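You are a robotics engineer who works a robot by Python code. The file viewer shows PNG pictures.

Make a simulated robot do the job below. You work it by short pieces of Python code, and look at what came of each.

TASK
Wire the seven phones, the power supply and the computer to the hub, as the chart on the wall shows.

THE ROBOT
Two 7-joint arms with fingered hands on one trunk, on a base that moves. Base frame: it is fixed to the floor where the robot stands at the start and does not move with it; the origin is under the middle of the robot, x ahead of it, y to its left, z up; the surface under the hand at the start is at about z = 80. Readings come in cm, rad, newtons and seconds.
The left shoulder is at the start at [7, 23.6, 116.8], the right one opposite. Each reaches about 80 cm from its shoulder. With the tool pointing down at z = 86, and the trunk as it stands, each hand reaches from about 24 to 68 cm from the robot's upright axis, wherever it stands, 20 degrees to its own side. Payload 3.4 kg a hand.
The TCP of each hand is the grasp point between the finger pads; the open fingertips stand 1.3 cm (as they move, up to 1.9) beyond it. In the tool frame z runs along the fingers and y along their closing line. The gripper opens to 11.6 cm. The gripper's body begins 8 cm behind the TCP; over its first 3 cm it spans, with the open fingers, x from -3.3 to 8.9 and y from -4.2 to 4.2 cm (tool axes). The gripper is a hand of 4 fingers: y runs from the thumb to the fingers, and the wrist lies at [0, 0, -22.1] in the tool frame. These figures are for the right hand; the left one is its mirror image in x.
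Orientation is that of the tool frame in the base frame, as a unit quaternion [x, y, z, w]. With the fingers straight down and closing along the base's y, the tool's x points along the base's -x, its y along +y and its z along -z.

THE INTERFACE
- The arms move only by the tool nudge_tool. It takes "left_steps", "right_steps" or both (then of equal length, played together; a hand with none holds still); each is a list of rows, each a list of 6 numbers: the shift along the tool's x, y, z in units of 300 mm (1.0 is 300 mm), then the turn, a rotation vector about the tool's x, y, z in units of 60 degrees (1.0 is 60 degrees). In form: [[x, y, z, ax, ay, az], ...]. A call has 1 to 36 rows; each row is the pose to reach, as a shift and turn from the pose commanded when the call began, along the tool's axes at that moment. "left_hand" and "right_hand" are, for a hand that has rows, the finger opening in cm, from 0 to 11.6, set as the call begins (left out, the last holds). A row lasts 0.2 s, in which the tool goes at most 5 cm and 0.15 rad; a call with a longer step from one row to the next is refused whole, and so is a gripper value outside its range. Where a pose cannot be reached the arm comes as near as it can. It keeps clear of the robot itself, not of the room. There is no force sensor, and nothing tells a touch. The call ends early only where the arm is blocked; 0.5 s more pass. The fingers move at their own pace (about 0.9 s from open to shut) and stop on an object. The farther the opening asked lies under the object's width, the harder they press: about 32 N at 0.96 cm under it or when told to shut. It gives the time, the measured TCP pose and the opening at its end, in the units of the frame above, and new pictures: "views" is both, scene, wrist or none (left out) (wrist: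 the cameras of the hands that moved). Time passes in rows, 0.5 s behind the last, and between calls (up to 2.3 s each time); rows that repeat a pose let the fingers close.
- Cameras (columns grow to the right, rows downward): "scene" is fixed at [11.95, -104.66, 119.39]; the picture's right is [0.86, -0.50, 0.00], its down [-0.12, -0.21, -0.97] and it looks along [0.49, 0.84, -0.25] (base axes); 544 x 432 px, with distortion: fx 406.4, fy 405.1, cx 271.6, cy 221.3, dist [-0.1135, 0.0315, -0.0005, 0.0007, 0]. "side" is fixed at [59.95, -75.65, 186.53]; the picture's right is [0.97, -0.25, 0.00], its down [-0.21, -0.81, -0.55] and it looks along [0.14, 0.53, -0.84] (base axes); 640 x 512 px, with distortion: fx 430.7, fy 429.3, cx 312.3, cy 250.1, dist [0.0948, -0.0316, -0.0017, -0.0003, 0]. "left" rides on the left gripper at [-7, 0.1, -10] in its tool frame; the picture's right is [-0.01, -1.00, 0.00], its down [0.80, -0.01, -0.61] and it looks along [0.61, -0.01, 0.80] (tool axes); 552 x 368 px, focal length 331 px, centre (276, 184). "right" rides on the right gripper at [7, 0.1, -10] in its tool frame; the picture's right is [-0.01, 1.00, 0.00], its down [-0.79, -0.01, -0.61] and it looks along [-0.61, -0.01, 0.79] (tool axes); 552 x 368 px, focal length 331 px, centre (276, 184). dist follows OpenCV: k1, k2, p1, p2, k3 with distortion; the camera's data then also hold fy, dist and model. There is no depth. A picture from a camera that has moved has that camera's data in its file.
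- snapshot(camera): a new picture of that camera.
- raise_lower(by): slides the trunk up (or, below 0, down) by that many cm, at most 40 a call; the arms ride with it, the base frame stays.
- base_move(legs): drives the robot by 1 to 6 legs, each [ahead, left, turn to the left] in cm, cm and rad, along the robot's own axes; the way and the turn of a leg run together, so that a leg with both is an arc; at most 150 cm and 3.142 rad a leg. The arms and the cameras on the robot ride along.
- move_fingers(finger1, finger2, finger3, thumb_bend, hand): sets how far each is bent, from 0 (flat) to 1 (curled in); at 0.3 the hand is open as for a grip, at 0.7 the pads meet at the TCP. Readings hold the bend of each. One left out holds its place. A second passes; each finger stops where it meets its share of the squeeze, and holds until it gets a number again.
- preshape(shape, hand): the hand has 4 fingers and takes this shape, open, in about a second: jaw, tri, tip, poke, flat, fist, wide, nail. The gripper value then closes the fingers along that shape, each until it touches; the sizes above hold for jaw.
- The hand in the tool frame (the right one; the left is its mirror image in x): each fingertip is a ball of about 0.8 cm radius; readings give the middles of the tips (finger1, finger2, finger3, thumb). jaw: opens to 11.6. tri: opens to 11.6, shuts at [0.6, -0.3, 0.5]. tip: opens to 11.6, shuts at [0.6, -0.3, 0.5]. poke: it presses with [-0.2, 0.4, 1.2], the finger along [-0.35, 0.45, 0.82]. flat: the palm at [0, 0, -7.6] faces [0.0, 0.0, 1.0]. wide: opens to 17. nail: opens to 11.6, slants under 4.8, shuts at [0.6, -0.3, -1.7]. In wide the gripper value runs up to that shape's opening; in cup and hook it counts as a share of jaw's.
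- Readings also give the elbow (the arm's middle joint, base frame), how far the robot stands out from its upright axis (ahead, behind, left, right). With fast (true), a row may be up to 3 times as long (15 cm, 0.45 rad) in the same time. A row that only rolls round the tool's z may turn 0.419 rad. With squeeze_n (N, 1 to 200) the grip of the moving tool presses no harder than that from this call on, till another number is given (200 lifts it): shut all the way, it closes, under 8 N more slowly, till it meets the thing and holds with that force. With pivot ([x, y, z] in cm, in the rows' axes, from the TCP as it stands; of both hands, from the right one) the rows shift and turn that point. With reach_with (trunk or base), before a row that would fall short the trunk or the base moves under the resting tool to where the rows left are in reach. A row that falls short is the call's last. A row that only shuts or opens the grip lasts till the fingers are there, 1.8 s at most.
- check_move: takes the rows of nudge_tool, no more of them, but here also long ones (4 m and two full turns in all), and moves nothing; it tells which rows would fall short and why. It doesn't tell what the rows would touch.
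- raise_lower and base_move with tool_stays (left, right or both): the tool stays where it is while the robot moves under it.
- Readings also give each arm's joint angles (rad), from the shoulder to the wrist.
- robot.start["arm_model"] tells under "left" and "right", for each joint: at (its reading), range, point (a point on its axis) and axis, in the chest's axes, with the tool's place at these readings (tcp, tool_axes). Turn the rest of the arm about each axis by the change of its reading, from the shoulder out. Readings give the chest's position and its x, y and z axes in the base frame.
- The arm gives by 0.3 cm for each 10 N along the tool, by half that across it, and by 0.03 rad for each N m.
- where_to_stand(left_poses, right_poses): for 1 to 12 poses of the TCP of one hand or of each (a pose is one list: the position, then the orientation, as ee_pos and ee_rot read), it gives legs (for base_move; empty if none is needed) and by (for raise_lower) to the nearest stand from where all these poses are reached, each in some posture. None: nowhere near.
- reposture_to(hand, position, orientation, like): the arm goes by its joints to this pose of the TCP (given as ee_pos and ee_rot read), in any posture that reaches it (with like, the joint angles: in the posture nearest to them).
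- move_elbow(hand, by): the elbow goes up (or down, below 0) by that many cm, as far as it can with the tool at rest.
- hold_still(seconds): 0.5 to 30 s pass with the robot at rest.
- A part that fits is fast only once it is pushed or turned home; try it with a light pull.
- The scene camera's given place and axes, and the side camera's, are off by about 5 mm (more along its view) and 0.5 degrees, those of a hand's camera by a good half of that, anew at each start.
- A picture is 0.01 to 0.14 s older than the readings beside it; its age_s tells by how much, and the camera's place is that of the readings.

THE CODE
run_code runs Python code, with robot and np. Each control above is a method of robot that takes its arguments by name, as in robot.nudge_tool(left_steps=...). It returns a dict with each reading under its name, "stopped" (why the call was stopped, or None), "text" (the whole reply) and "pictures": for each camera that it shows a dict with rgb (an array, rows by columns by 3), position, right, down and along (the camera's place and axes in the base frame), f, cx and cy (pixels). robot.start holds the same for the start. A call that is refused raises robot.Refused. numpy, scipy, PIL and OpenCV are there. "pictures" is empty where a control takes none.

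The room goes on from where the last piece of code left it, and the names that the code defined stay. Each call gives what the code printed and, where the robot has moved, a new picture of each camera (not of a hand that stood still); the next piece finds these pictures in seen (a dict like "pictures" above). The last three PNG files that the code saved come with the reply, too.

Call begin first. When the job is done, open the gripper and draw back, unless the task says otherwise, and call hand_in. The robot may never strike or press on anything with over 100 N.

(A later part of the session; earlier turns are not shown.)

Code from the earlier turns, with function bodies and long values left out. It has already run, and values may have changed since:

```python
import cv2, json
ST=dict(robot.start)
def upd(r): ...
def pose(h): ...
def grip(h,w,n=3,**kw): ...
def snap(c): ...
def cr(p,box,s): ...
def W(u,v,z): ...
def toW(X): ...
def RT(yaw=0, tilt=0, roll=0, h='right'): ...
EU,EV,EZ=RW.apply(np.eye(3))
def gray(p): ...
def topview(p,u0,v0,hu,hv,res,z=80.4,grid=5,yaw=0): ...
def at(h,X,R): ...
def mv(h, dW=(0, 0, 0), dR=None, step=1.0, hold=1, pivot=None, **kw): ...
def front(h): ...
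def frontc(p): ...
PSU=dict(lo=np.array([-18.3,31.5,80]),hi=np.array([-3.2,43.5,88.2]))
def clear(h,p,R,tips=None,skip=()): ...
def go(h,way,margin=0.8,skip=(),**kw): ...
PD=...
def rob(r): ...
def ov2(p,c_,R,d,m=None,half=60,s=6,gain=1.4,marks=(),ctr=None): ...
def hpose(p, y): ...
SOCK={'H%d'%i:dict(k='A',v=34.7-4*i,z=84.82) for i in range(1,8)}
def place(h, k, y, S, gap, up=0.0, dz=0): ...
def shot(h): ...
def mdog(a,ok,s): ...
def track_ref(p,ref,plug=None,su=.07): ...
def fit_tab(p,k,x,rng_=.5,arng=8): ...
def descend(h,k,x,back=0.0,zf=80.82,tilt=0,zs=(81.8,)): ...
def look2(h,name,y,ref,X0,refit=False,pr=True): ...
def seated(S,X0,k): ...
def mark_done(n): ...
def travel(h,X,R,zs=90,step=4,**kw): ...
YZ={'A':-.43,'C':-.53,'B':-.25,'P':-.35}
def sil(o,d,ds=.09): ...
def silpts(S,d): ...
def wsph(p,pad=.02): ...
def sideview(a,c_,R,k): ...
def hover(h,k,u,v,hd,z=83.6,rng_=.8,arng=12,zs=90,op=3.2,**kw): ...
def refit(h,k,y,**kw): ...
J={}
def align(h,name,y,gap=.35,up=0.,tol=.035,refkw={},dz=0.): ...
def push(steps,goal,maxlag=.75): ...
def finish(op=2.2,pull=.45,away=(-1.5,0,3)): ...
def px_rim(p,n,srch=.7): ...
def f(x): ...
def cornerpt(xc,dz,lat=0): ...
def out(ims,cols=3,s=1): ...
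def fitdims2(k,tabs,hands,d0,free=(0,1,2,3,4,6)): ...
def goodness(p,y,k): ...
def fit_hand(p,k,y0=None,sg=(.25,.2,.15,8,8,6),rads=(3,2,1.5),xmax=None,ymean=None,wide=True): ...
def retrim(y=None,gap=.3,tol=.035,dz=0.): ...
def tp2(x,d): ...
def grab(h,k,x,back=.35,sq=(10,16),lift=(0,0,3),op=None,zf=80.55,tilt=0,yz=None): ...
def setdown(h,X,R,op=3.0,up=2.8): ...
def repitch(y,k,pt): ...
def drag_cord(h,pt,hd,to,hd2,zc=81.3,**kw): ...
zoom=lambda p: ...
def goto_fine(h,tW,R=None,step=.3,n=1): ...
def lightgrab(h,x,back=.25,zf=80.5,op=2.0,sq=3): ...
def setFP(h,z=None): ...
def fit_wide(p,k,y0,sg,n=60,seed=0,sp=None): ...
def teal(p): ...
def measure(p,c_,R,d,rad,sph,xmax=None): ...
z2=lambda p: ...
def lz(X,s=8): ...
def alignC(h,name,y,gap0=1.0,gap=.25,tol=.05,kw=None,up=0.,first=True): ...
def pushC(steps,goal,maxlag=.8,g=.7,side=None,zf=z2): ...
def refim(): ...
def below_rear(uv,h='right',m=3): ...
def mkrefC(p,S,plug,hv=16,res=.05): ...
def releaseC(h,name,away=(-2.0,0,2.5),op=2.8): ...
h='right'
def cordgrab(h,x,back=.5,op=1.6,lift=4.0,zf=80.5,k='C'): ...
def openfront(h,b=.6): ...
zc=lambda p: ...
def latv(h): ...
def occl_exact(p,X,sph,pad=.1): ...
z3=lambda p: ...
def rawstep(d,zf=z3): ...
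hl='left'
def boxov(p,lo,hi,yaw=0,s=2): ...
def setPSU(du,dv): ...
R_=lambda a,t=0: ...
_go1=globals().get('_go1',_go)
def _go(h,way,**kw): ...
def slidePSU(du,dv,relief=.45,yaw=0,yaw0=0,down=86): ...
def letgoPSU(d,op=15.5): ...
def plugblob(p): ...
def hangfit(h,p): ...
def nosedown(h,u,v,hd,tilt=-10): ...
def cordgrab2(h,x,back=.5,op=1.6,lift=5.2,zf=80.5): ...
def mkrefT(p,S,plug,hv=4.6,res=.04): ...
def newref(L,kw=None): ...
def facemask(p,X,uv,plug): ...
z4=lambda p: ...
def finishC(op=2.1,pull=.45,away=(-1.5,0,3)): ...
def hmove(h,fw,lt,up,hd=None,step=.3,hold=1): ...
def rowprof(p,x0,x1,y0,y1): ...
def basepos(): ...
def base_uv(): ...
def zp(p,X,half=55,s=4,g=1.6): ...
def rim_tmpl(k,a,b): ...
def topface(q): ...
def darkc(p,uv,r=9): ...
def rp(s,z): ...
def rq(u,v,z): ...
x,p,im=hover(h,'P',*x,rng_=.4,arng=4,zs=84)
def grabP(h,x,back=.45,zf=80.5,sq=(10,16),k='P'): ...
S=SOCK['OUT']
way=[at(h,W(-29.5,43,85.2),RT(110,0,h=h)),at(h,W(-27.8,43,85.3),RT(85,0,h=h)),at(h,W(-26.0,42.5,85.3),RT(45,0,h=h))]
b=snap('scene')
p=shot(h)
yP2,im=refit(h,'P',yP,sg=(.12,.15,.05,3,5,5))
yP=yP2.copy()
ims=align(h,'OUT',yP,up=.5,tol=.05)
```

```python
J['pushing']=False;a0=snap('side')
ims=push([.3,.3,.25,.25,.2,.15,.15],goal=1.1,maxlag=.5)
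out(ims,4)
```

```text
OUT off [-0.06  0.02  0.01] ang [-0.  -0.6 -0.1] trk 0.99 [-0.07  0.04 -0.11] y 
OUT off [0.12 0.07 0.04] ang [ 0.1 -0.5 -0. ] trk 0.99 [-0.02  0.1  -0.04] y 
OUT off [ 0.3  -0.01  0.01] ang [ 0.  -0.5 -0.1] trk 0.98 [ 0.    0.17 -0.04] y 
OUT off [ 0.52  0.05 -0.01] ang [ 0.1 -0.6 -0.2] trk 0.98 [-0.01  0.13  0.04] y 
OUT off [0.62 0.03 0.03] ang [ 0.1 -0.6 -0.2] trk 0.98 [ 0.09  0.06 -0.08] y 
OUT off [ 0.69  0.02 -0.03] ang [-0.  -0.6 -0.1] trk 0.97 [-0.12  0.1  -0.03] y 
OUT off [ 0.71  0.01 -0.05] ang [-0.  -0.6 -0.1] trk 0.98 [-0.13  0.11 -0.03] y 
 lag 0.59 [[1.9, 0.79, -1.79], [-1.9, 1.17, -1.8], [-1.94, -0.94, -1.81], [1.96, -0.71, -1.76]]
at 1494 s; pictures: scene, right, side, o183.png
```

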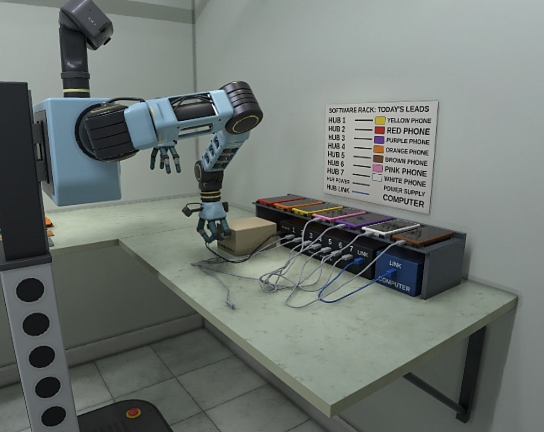

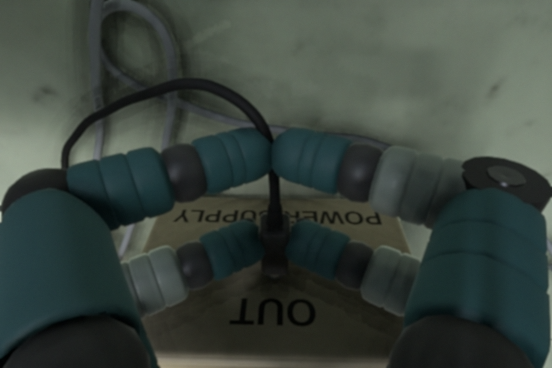

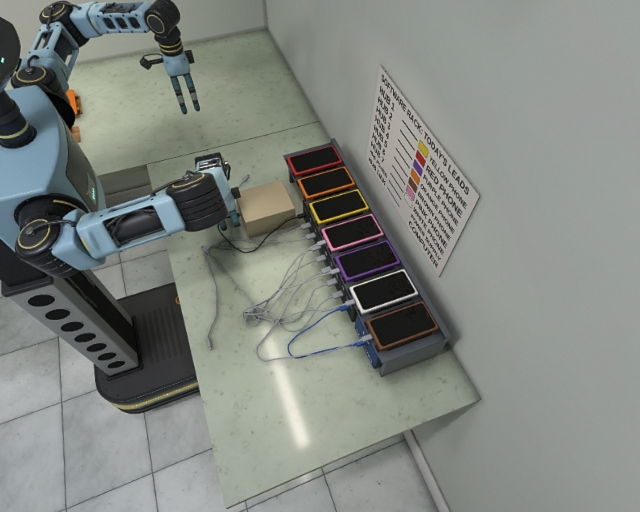

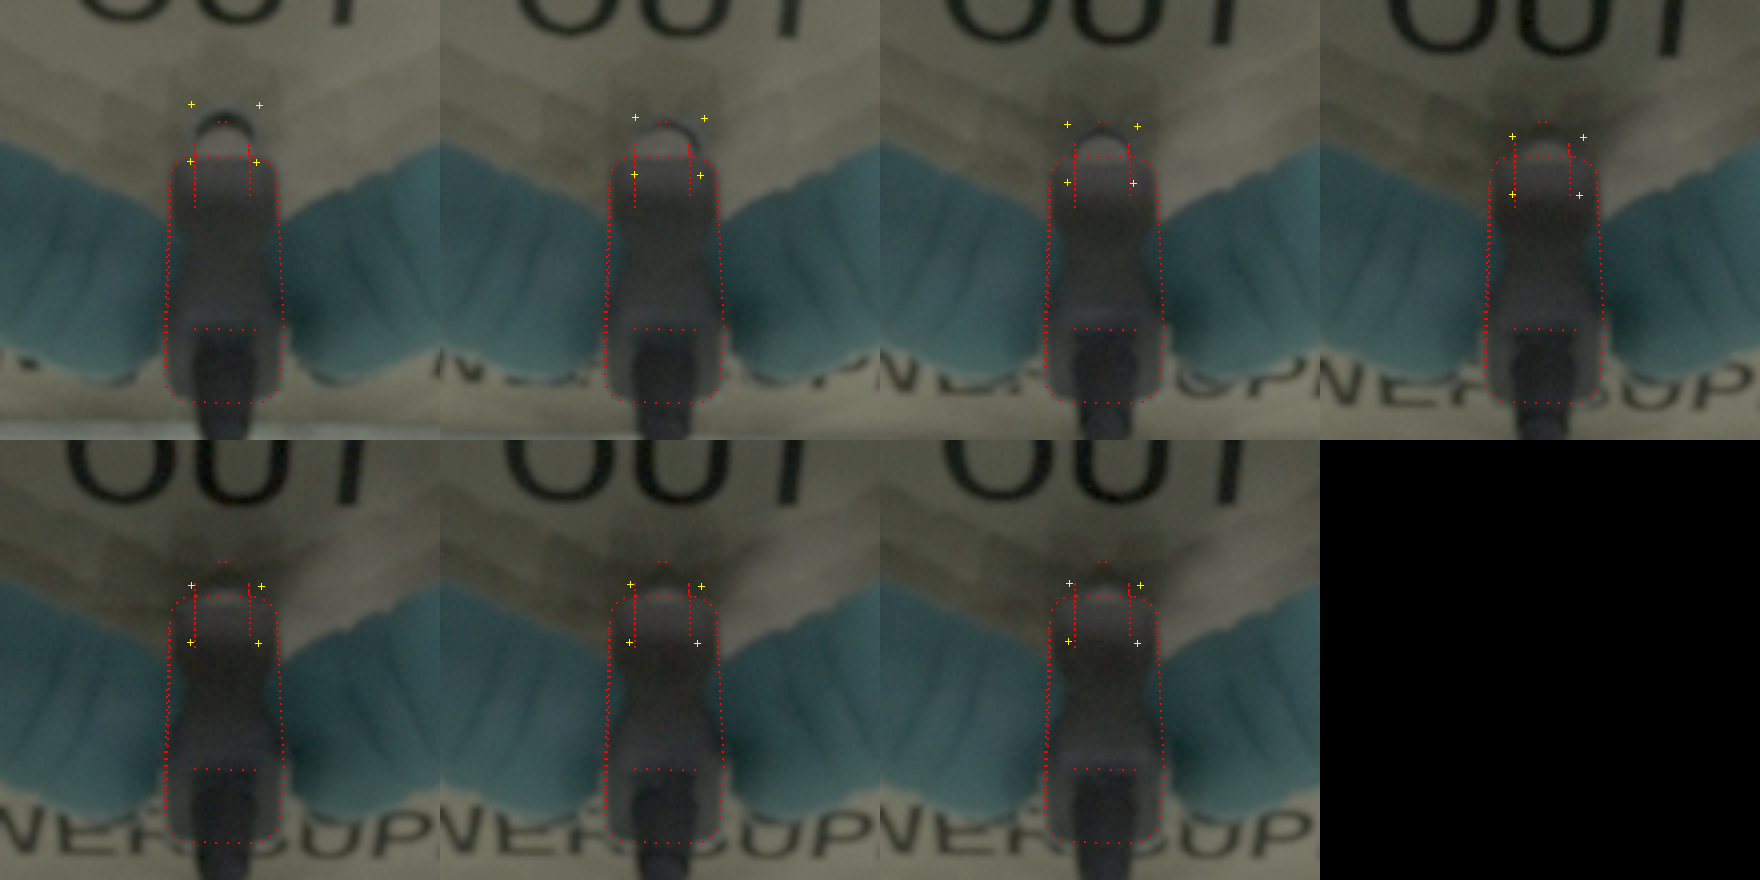

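```python
def psushift(a0,a1):
    A=topview(a0,-6,41,5,8,.05,88.5,0);B=topview(a1,-6,41,5,8,.05,88.5,0)
    f=lambda t:cv2.GaussianBlur((t[...,0].astype(np.float32)-t[...,2]),(0,0),2)
    pa,pb=f(A)[:,100:220].mean(1),f(B)[:,100:220].mean(1)
    e=lambda q:np.interp((q[:30].mean()+q[-60:].mean())/2,np.maximum.accumulate(q[20:140]),np.arange(20,140))
    return round((e(pa)-e(pb))*.05,3)
print(psushift(a0,snap('side')),front(h))
ims=[]
for i in range(2):
    ims+=push([.15],goal=1.1,maxlag=.9);print(psushift(a0,snap('side')),front(h))
    if J['L']['off'][0]>.95: break
out(ims,4)
```

```text
0.172 [-21.143  41.242  85.103]
OUT off [ 0.78 -0.   -0.04] ang [ 0.1 -0.5  0.1] trk 0.98 [-0.38  0.09  0.03] y 
 lag 0.67 [[1.9, 0.79, -1.79], [-1.9, 1.17, -1.8], [-1.94, -0.94, -1.81], [1.96, -0.71, -1.76]]
0.39 [-20.825  41.209  85.173]
OUT off [ 0.78  0.02 -0.06] ang [-0.  -0.6 -0. ] trk 0.98 [-0.34  0.24 -0.03] y 
 lag 0.81 [[1.9, 0.79, -1.79], [-1.9, 1.17, -1.8], [-1.94, -0.94, -1.81], [1.96, -0.71, -1.76]]
0.451 [-20.746  41.291  85.033]
at 1495 s; pictures: scene, right, side, o184.png
```

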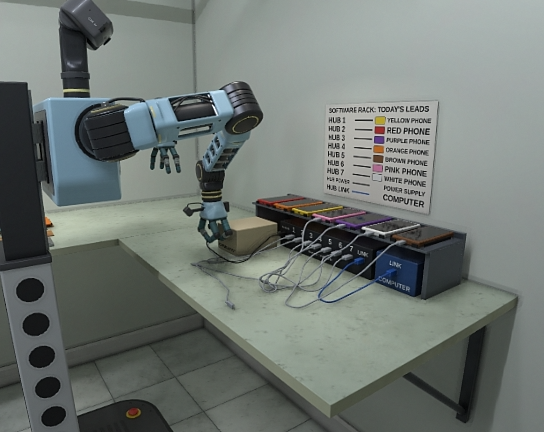

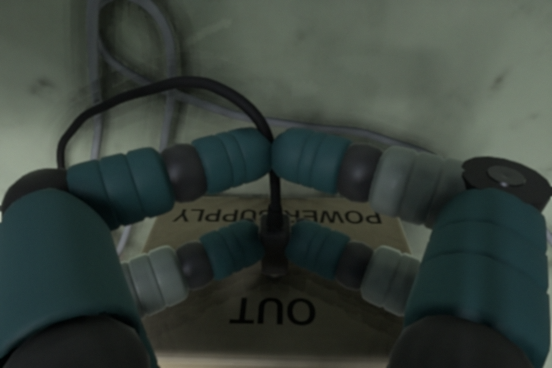

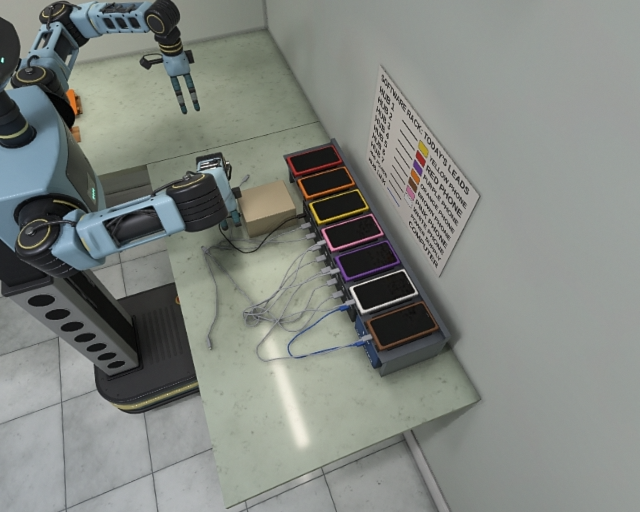

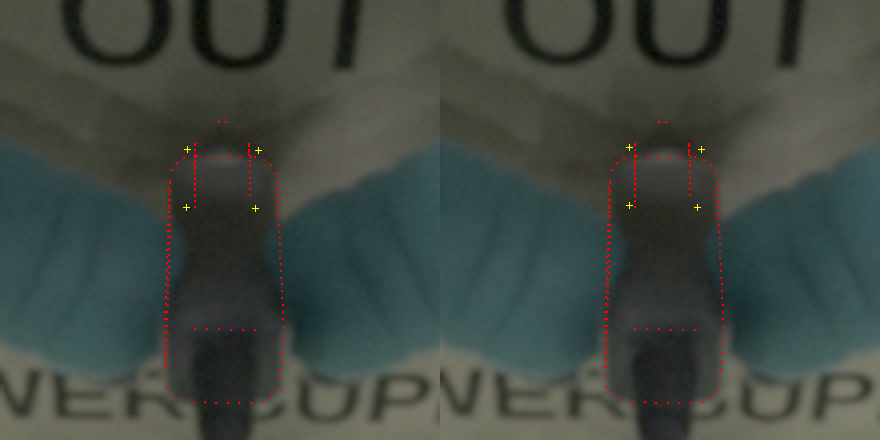

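```python
PSU['lo']=np.array([-18.7,35.3,80]);PSU['hi']=np.array([-3.7,47.3,88.5])
grip(hl,14.5,3,squeeze_n=32)
for u_,tl in((-8.5,-10),(-8,-8),(-8.5,-14)):
    pc=W(u_,41.3,86.5);R1=RT(0,tl,h=hl)
    print(u_,tl,[clear(hl,pc+z*EZ,R1,skip=('psu',)) for z in(0,4,9)],clear(hl,pc,R1,skip=('psu','other')))
pc=W(-8.5,41.3,86.5);R1=RT(0,-12,h=hl)
way=[(W(-9,60,100),R1),(W(-8.5,41.3,96),R1),(pc,R1)]
_go1(hl,way,check=True)
```

```text
-8.5 -10 [(np.float64(1.91), 'plug_HP'), (np.float64(3.64), 'other'), (np.float64(3.16), 'other')] (np.float64(1.91), 'plug_HP')
-8 -8 [(np.float64(1.57), 'plug_HP'), (np.float64(3.29), 'shelf2'), (np.float64(3.24), 'other')] (np.float64(1.57), 'plug_HP')
-8.5 -14 [(np.float64(1.36), 'phones'), (np.float64(3.38), 'shelf2'), (np.float64(4.02), 'other')] (np.float64(1.36), 'phones')
left hand would fall short: row 5 (row 5: the arm is stretched; short by 1.3 cm and 0.0 rad; the last pose is in reach with the trunk moved by -5.0 cm; with reach_with the robot looks for a place from which the rows are in reach)
left fingertips at the last pose, as now bent (base frame): [[68.5, -1.1, 86.9], [72.2, -0.6, 86.2], [70.6, 15.4, 86.3], [66.9, 15.1, 87.1]]
at 1496 s; pictures: scene, side
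```

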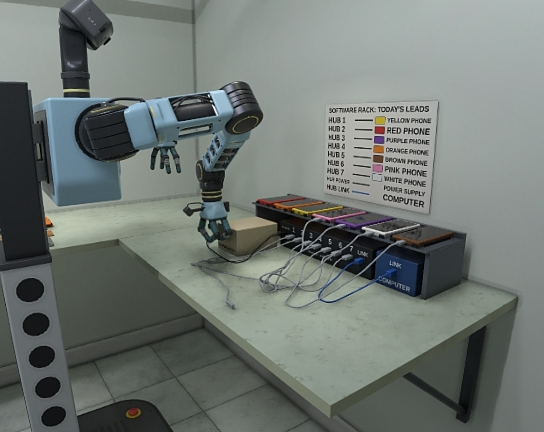

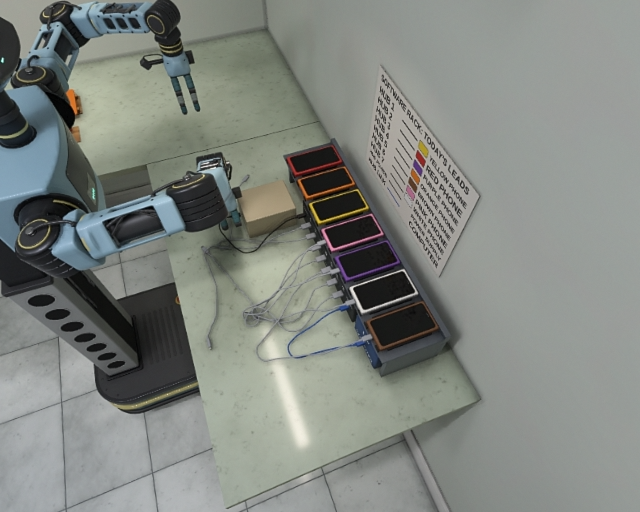

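```python
for u_,tl in((-9,-4),(-8.5,-3),(-9.5,-7)):
    pc=W(u_,41.3,86.5);R1=RT(0,tl,h=hl)
    print(u_,tl,[clear(hl,pc+z*EZ,R1,skip=('psu','plug_HP')) for z in(0,4,9)])
    _go1(hl,[(W(-10,60,100),R1),(W(u_,41.3,96),R1),(pc,R1)],check=True)
```

```text
-9 -4 [(np.float64(1.97), 'other'), (np.float64(2.38), 'other'), (np.float64(1.43), 'other')]
every row is in reach
left fingertips at the last pose, as now bent (base frame): [[67.9, -1.1, 86.7], [71.7, -0.7, 86.5], [70.1, 15.4, 86.6], [66.3, 15.0, 86.8]]
-8.5 -3 [(np.float64(2.1), 'other'), (np.float64(2.71), 'other'), (np.float64(1.73), 'other')]
every row is in reach
left fingertips at the last pose, as now bent (base frame): [[68.4, -1.1, 86.6], [72.2, -0.6, 86.5], [70.6, 15.4, 86.6], [66.8, 15.0, 86.8]]
-9.5 -7 [(np.float64(2.25), 'other'), (np.float64(2.3), 'other'), (np.float64(1.55), 'other')]
every row is in reach
left fingertips at the last pose, as now bent (base frame): [[67.4, -1.2, 86.8], [71.2, -0.7, 86.4], [69.6, 15.3, 86.5], [65.9, 15.0, 86.9]]
at 1496 s; pictures: scene, side
```

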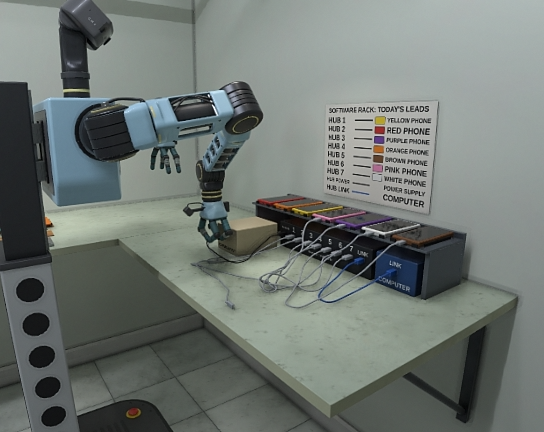

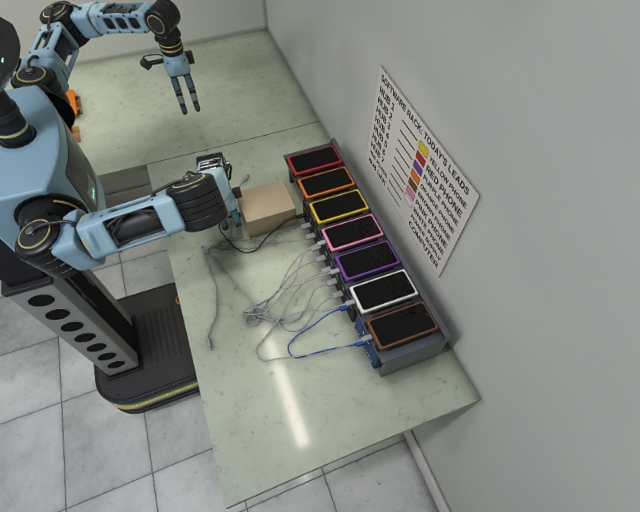

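```python
pr0=toW(pose(h)[0]);R1=RT(0,-5,h=hl);pc=W(-8.5,41.3,86.5)
go(hl,[(W(-10,60,98),R1),(W(-8.3,50,93.5),R1),(W(-8.3,41.3,93),R1)],step=2,hold=1,quiet=True,margin=.5)
print(toW(pose(h)[0])-pr0,ST['chest position'])
b=snap('scene');a=snap('side')
out([cr(b,(130,100,330,290),3),cr(a,(150,90,350,280),3)],2)
```

```text
[ 0.047 -0.125  0.02 ] [15.83, 3.05, 117.55]
at 1502 s; pictures: scene, left, side, o185.png
```

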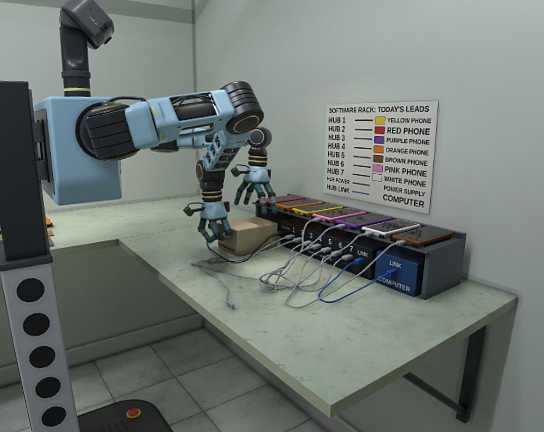

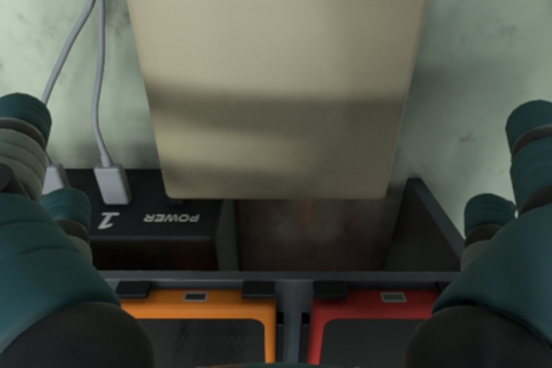

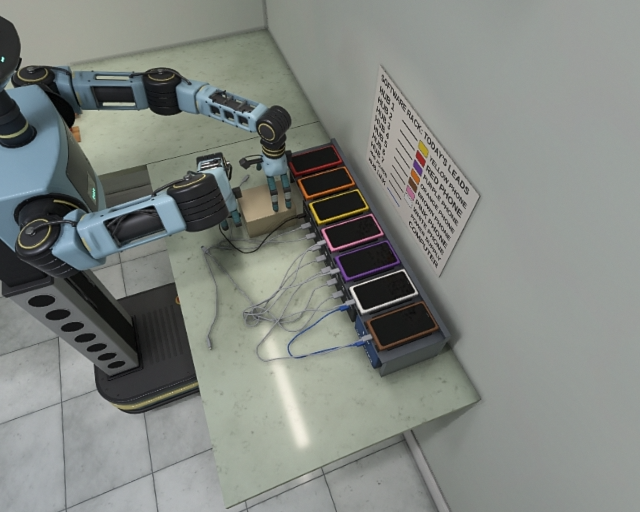

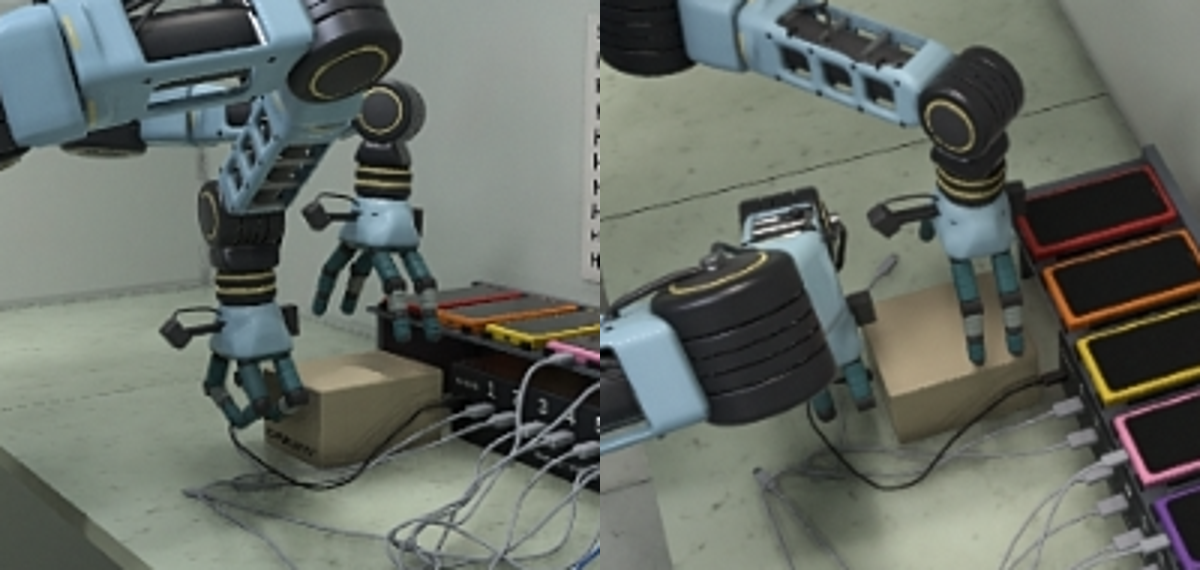

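```python
go(hl,[(W(-8.3,41.3,86.6),R1)],step=1.0,hold=1,quiet=True,margin=.5,skip=('psu',))
grip(hl,10.5,7,squeeze_n=32);print(ST['left_gripper_width'],ST['left_fingertips'],toW(pose(h)[0])-pr0,ST['right_fingertips'])
pl0=toW(pose(hl)[0]);zP=lambda p:(255*(cr(p,(241,60,311,160),4.2)/255.)**(1/1.7)).astype(np.uint8)
ims=[zP(shot(h))]
for i in range(3):
    mv(hl,(-.2,0,0),step=.2,hold=0,pivot=(0,0,0));ims.append(zP(shot(h)));print(toW(pose(hl)[0])-pl0,toW(pose(h)[0])-pr0)
out(ims,4)
```

```text
12.01 [[-1.92, 7.14, 0.24], [1.9, 7.08, 0.14], [1.87, -7.16, 0.12], [-1.86, -6.96, 0.19]] [ 0.056 -0.136  0.02 ] [[1.9, 0.79, -1.79], [-1.9, 1.17, -1.8], [-1.94, -0.94, -1.81], [1.96, -0.71, -1.76]]
[-0.019  0.012  0.   ] [ 0.066 -0.137  0.   ]
[-0.029  0.013  0.01 ] [ 0.074 -0.158 -0.01 ]
[-0.176 -0.052 -0.02 ] [-0.047 -0.066  0.03 ]
at 1508 s; pictures: scene, left, side, o186.png
```

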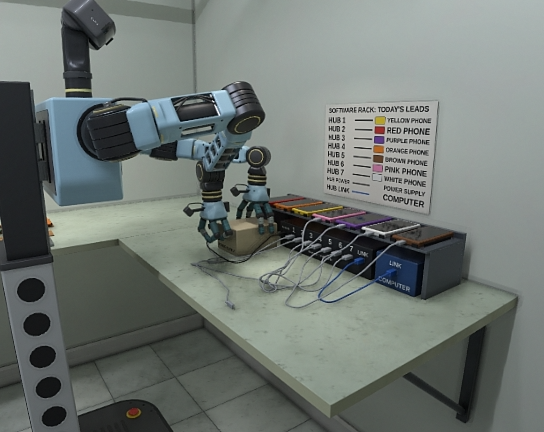

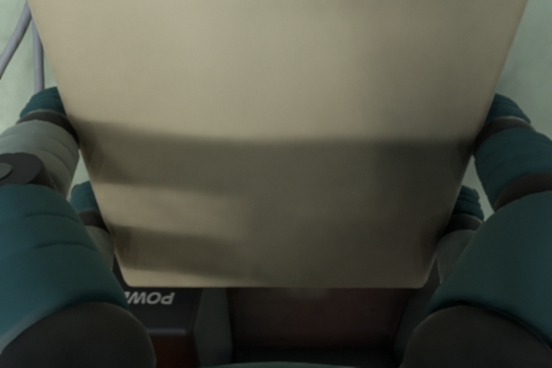

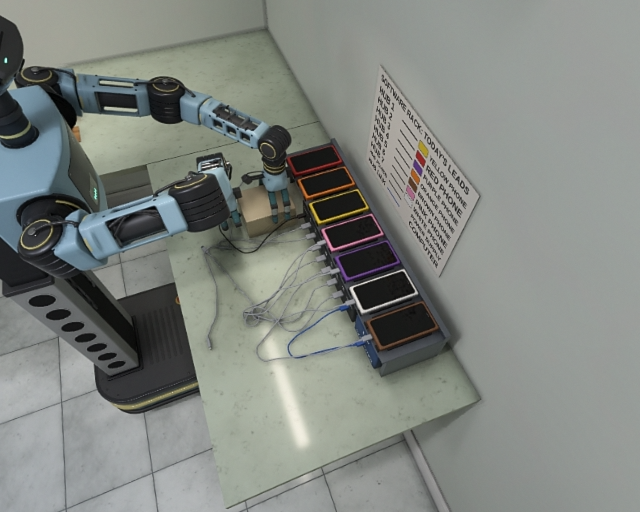

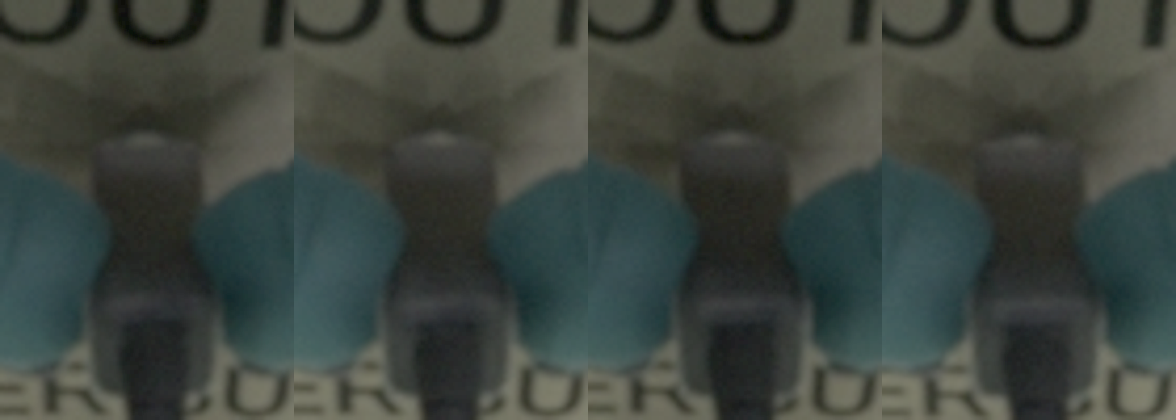

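```python
ims=[];tot=0
def oy(p):
    g=gray(p)[45:80,250:302].mean(1);g=np.convolve(g,[.25,.5,.25],'same');d=np.diff(g)[3:-3];i=np.argmax(d);return 45+3+i+(d[i+1]-d[i-1])/(2*(2*d[i]-d[i+1]-d[i-1])) if 0<i<len(d)-1 else 48+i
o0=oy(shot(h));print(o0)
for i in range(4):
    mv(h,(.12,0,0),step=.2,hold=0);tot+=.12;p=shot(h);ims.append(zP(p));o=oy(p);print(round(tot,2),round(o,1),toW(pose(hl)[0])-pl0,toW(pose(h)[0])-pr0)
    if o-o0>3.5: break
out(ims,4)
```

```text
70.06659183603561
0.12 70.5 [-0.176 -0.052 -0.02 ] [-0.015 -0.049  0.03 ]
0.24 72.6 [-0.186 -0.051 -0.02 ] [ 0.258 -0.127 -0.17 ]
0.36 75 [-0.186 -0.051 -0.02 ] [ 0.354 -0.076 -0.12 ]
at 1510 s; pictures: scene, right, side, o187.png
```

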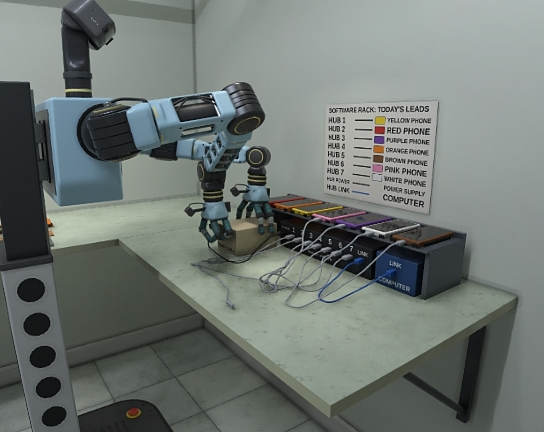

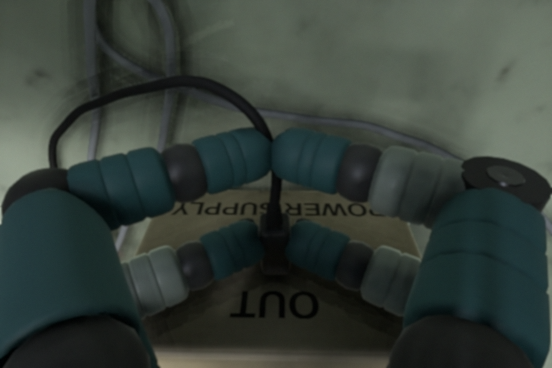

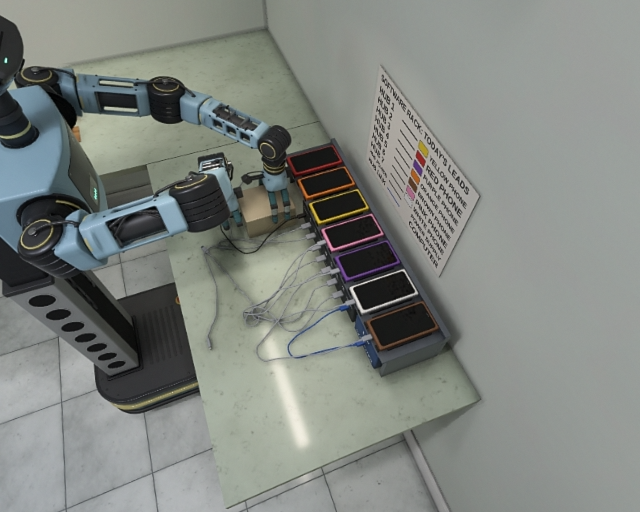

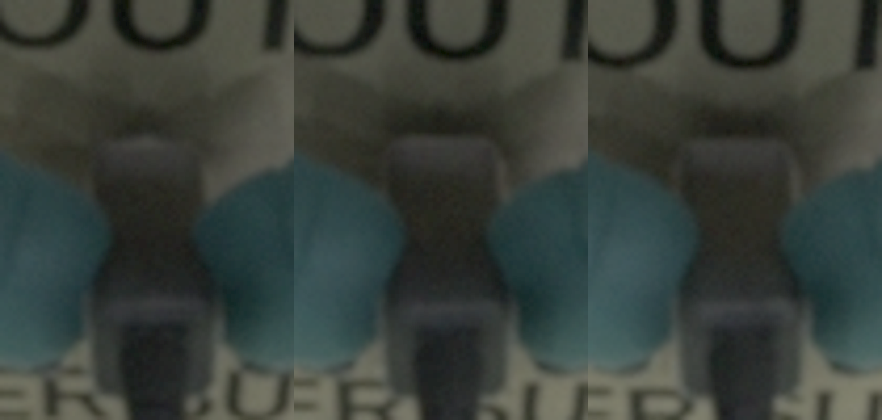

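```python
ims=[]
for i in range(2):
    mv(h,(.12,0,0),step=.2,hold=0);p=shot(h);ims.append(zP(p));print(toW(pose(hl)[0])-pl0,toW(pose(h)[0])-pr0)
out(ims,4)
```

```text
[-0.186 -0.051 -0.02 ] [ 0.374 -0.078 -0.11 ]
[-0.186 -0.051 -0.02 ] [ 0.395 -0.071 -0.07 ]
at 1511 s; pictures: scene, side, o188.png
```

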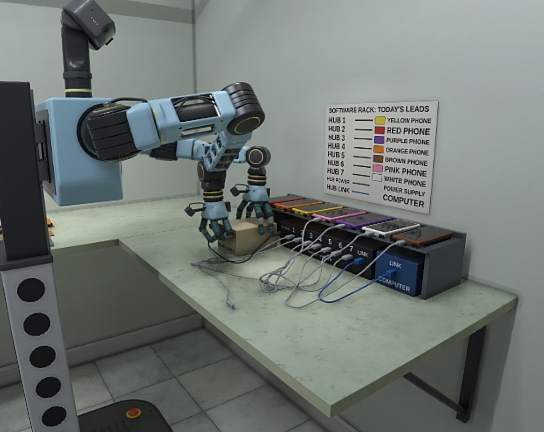

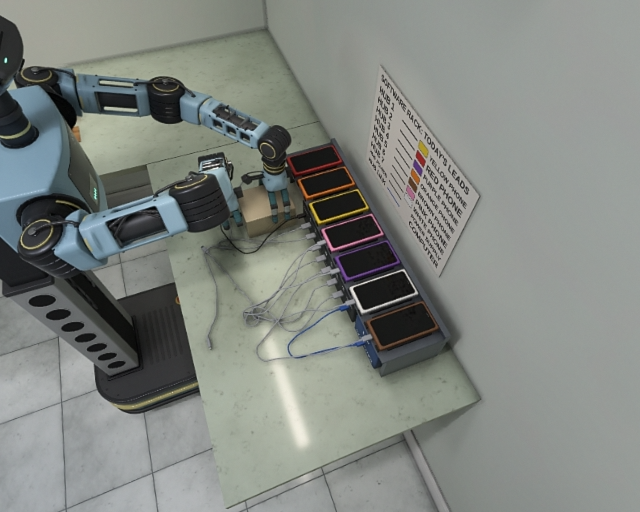

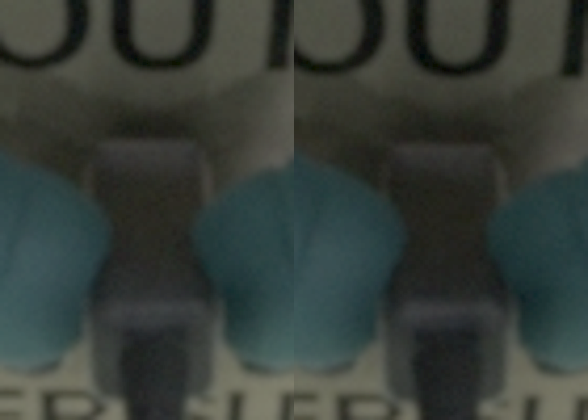

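```python
mv(h,(-.55,0,0),step=.25,hold=0);print(toW(pose(hl)[0])-pl0,toW(pose(h)[0])-pr0)
grip(h,0,2,squeeze_n=3);mv(h,(-.45,0,0),step=.25,hold=0);ims=[zP(shot(h))];print(toW(pose(hl)[0])-pl0,toW(pose(h)[0])-pr0)
grip(h,2.1,3,squeeze_n=32);mv(h,(0,0,1.2),step=.6,hold=0);mv(h,(-1.5,0,2.5),step=1.5,hold=0)
p=shot(h);ims+=[p['rgb'],zp(p,W(-20,41.35,84.8),45,4.6,1.8)]
dl=toW(pose(hl)[0])-pl0;mv(hl,(min(.3,.6+dl[0]),0,0),step=.2,hold=0,pivot=(0,0,0))
grip(hl,14.5,4);go(hl,[(W(-8.3,41.3,94),R1),(W(-10,58,99),R1),at(hl,W(-20,72,104),RT(0,0,h=hl))],step=2.5,quiet=True,margin=.3,skip=('psu',))
out(ims,3)
```

```text
[-0.304  0.071  0.05 ] [ 0.2   -0.111  0.01 ]
[-0.447  0.056 -0.03 ] [-0.003  0.071  0.13 ]
at 1526 s; pictures: scene, right, left, side, o189.png
```

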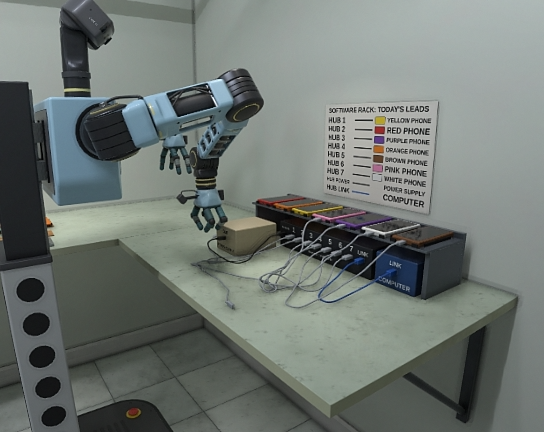

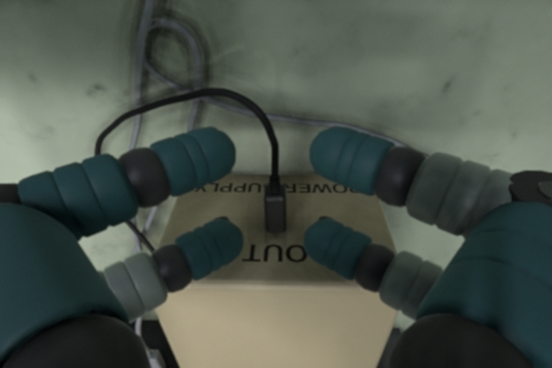

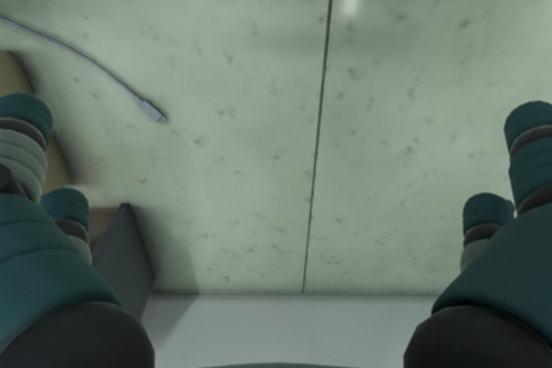

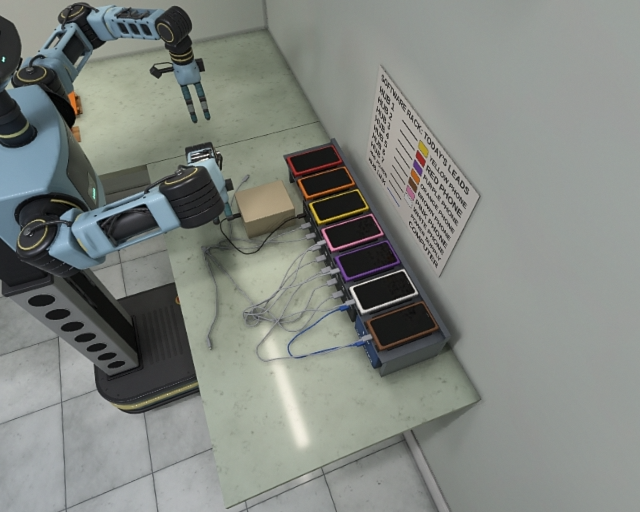

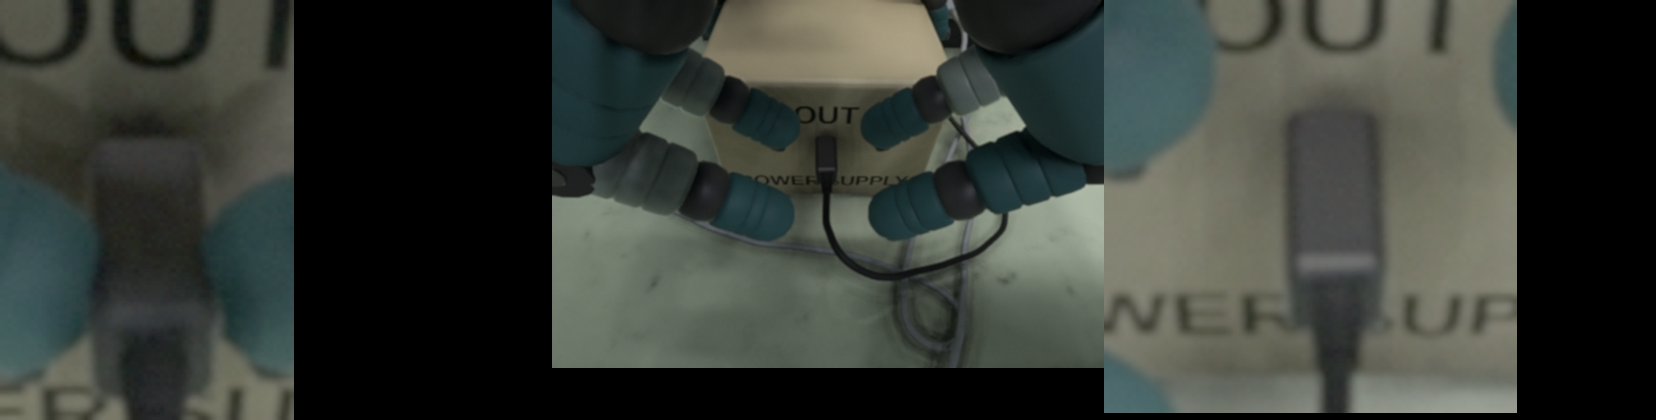

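```python
PSU['lo']=np.array([-19.15,35.3,80]);PSU['hi']=np.array([-4.15,47.3,88.5]);SOCK['OUT']['u']=-19.1;mark_done('OUT')
go(h,[at(h,W(-26,36,97),RT(0,0,h=h)),at(h,W(-28,14,97),RT(-30,0,h=h))],step=3,quiet=True)
r=upd(robot.base_move(legs=[[-5,-4,0]]));print(toW(np.array(ST['chest position'])),front(h))
way=[at(h,W(-34,10,90),RT(-90,0,h=h)),at(h,W(-35,7,86),RT(-110,0,h=h)),at(h,W(-35,7,80.5),RT(-120,0,h=h))]
_go1(h,way,check=True)
```

```text
[-67.576  38.943 117.45 ] [-32.843  10.038  97.118]
every row is in reach
right fingertips at the last pose, as now bent (base frame): [[50.1, -27.1, 80.6], [48.6, -30.6, 80.6], [45.1, -29.0, 80.6], [46.8, -25.6, 80.6]]
at 1530 s; pictures: scene, right, left, side
```

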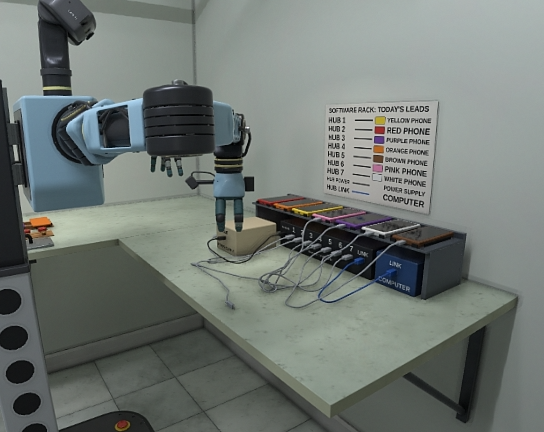

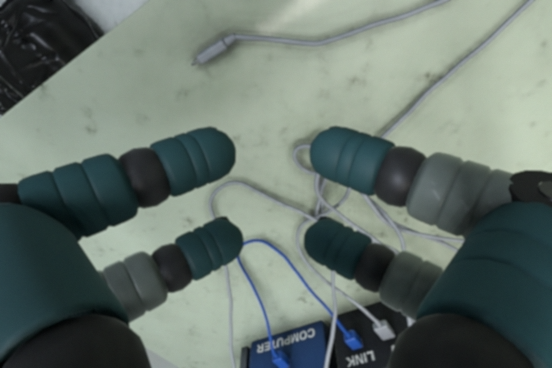

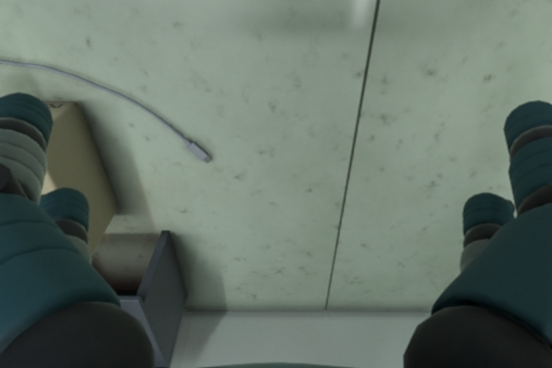

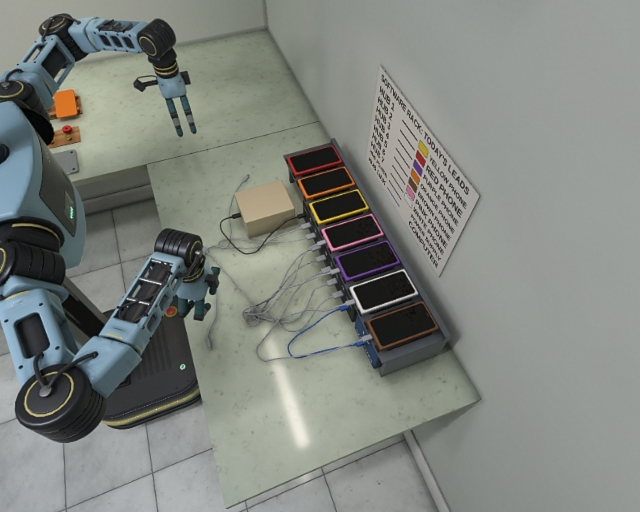

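```python
p=shot(h);ims=[topview(p,-35,12,6,10,.035,80.3,2)]
grip(h,3.2,3)
go(h,[at(h,W(-35.5,9.5,90),RT(-70,0,h=h)),at(h,W(-35.8,9,84),RT(-90,0,h=h))],step=2,hold=2,quiet=True)
p=shot(h);out(ims+[p['rgb'],topview(p,-36,10,4,6,.022,80.3,1)],3)
```

```text
at 1534 s; pictures: scene, right, side, o190.png
```

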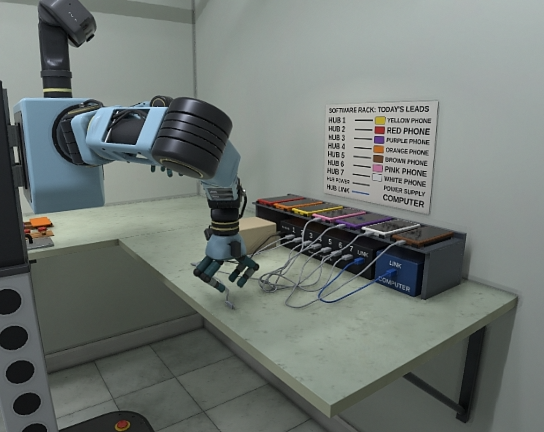

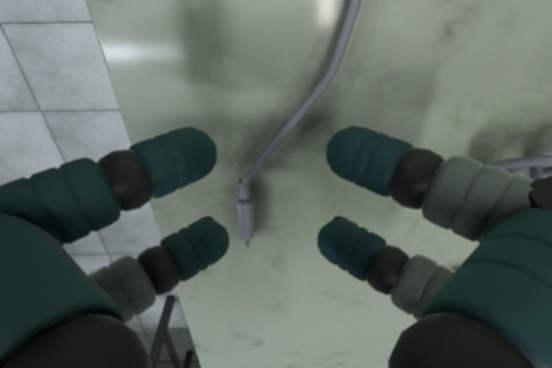

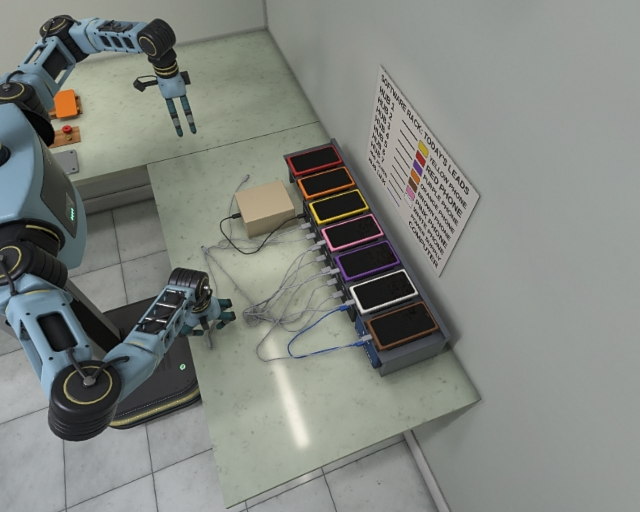

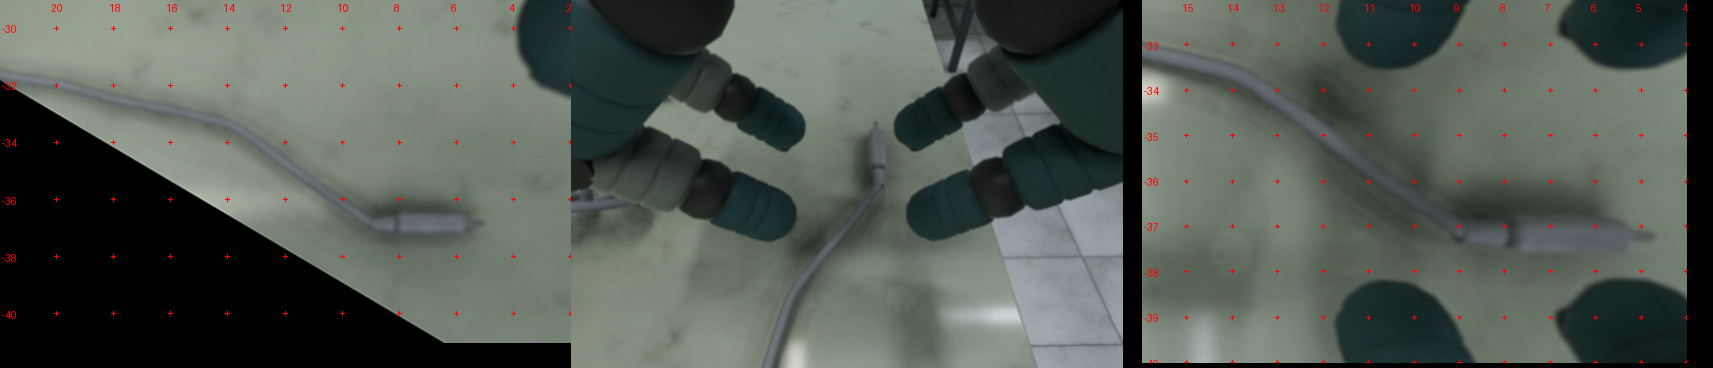

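```python
Rr=RT(-90,0,h=h)
go(h,[at(h,W(-36.8,7.0,83),Rr),at(h,W(-36.8,7.0,81.1),Rr)],step=1,hold=1,quiet=True,skip=('table',));ims=[shot(h)['rgb']]
go(h,[at(h,W(-35.0,7.0,81.1),Rr)],step=.4,hold=1,quiet=True,skip=('table',));ims.append(shot(h)['rgb'])
go(h,[at(h,W(-33.6,7.0,81.0),Rr)],step=.4,hold=1,quiet=True,skip=('table',));ims.append(shot(h)['rgb'])
go(h,[at(h,W(-34.4,7.0,81.3),Rr),at(h,W(-34.4,7.5,83.6),Rr)],step=.8,hold=1,quiet=True,skip=('table',));p=shot(h);ims.append(p['rgb'])
out(ims,2)
```

```text
at 1541 s; pictures: scene, right, side, o191.png
```

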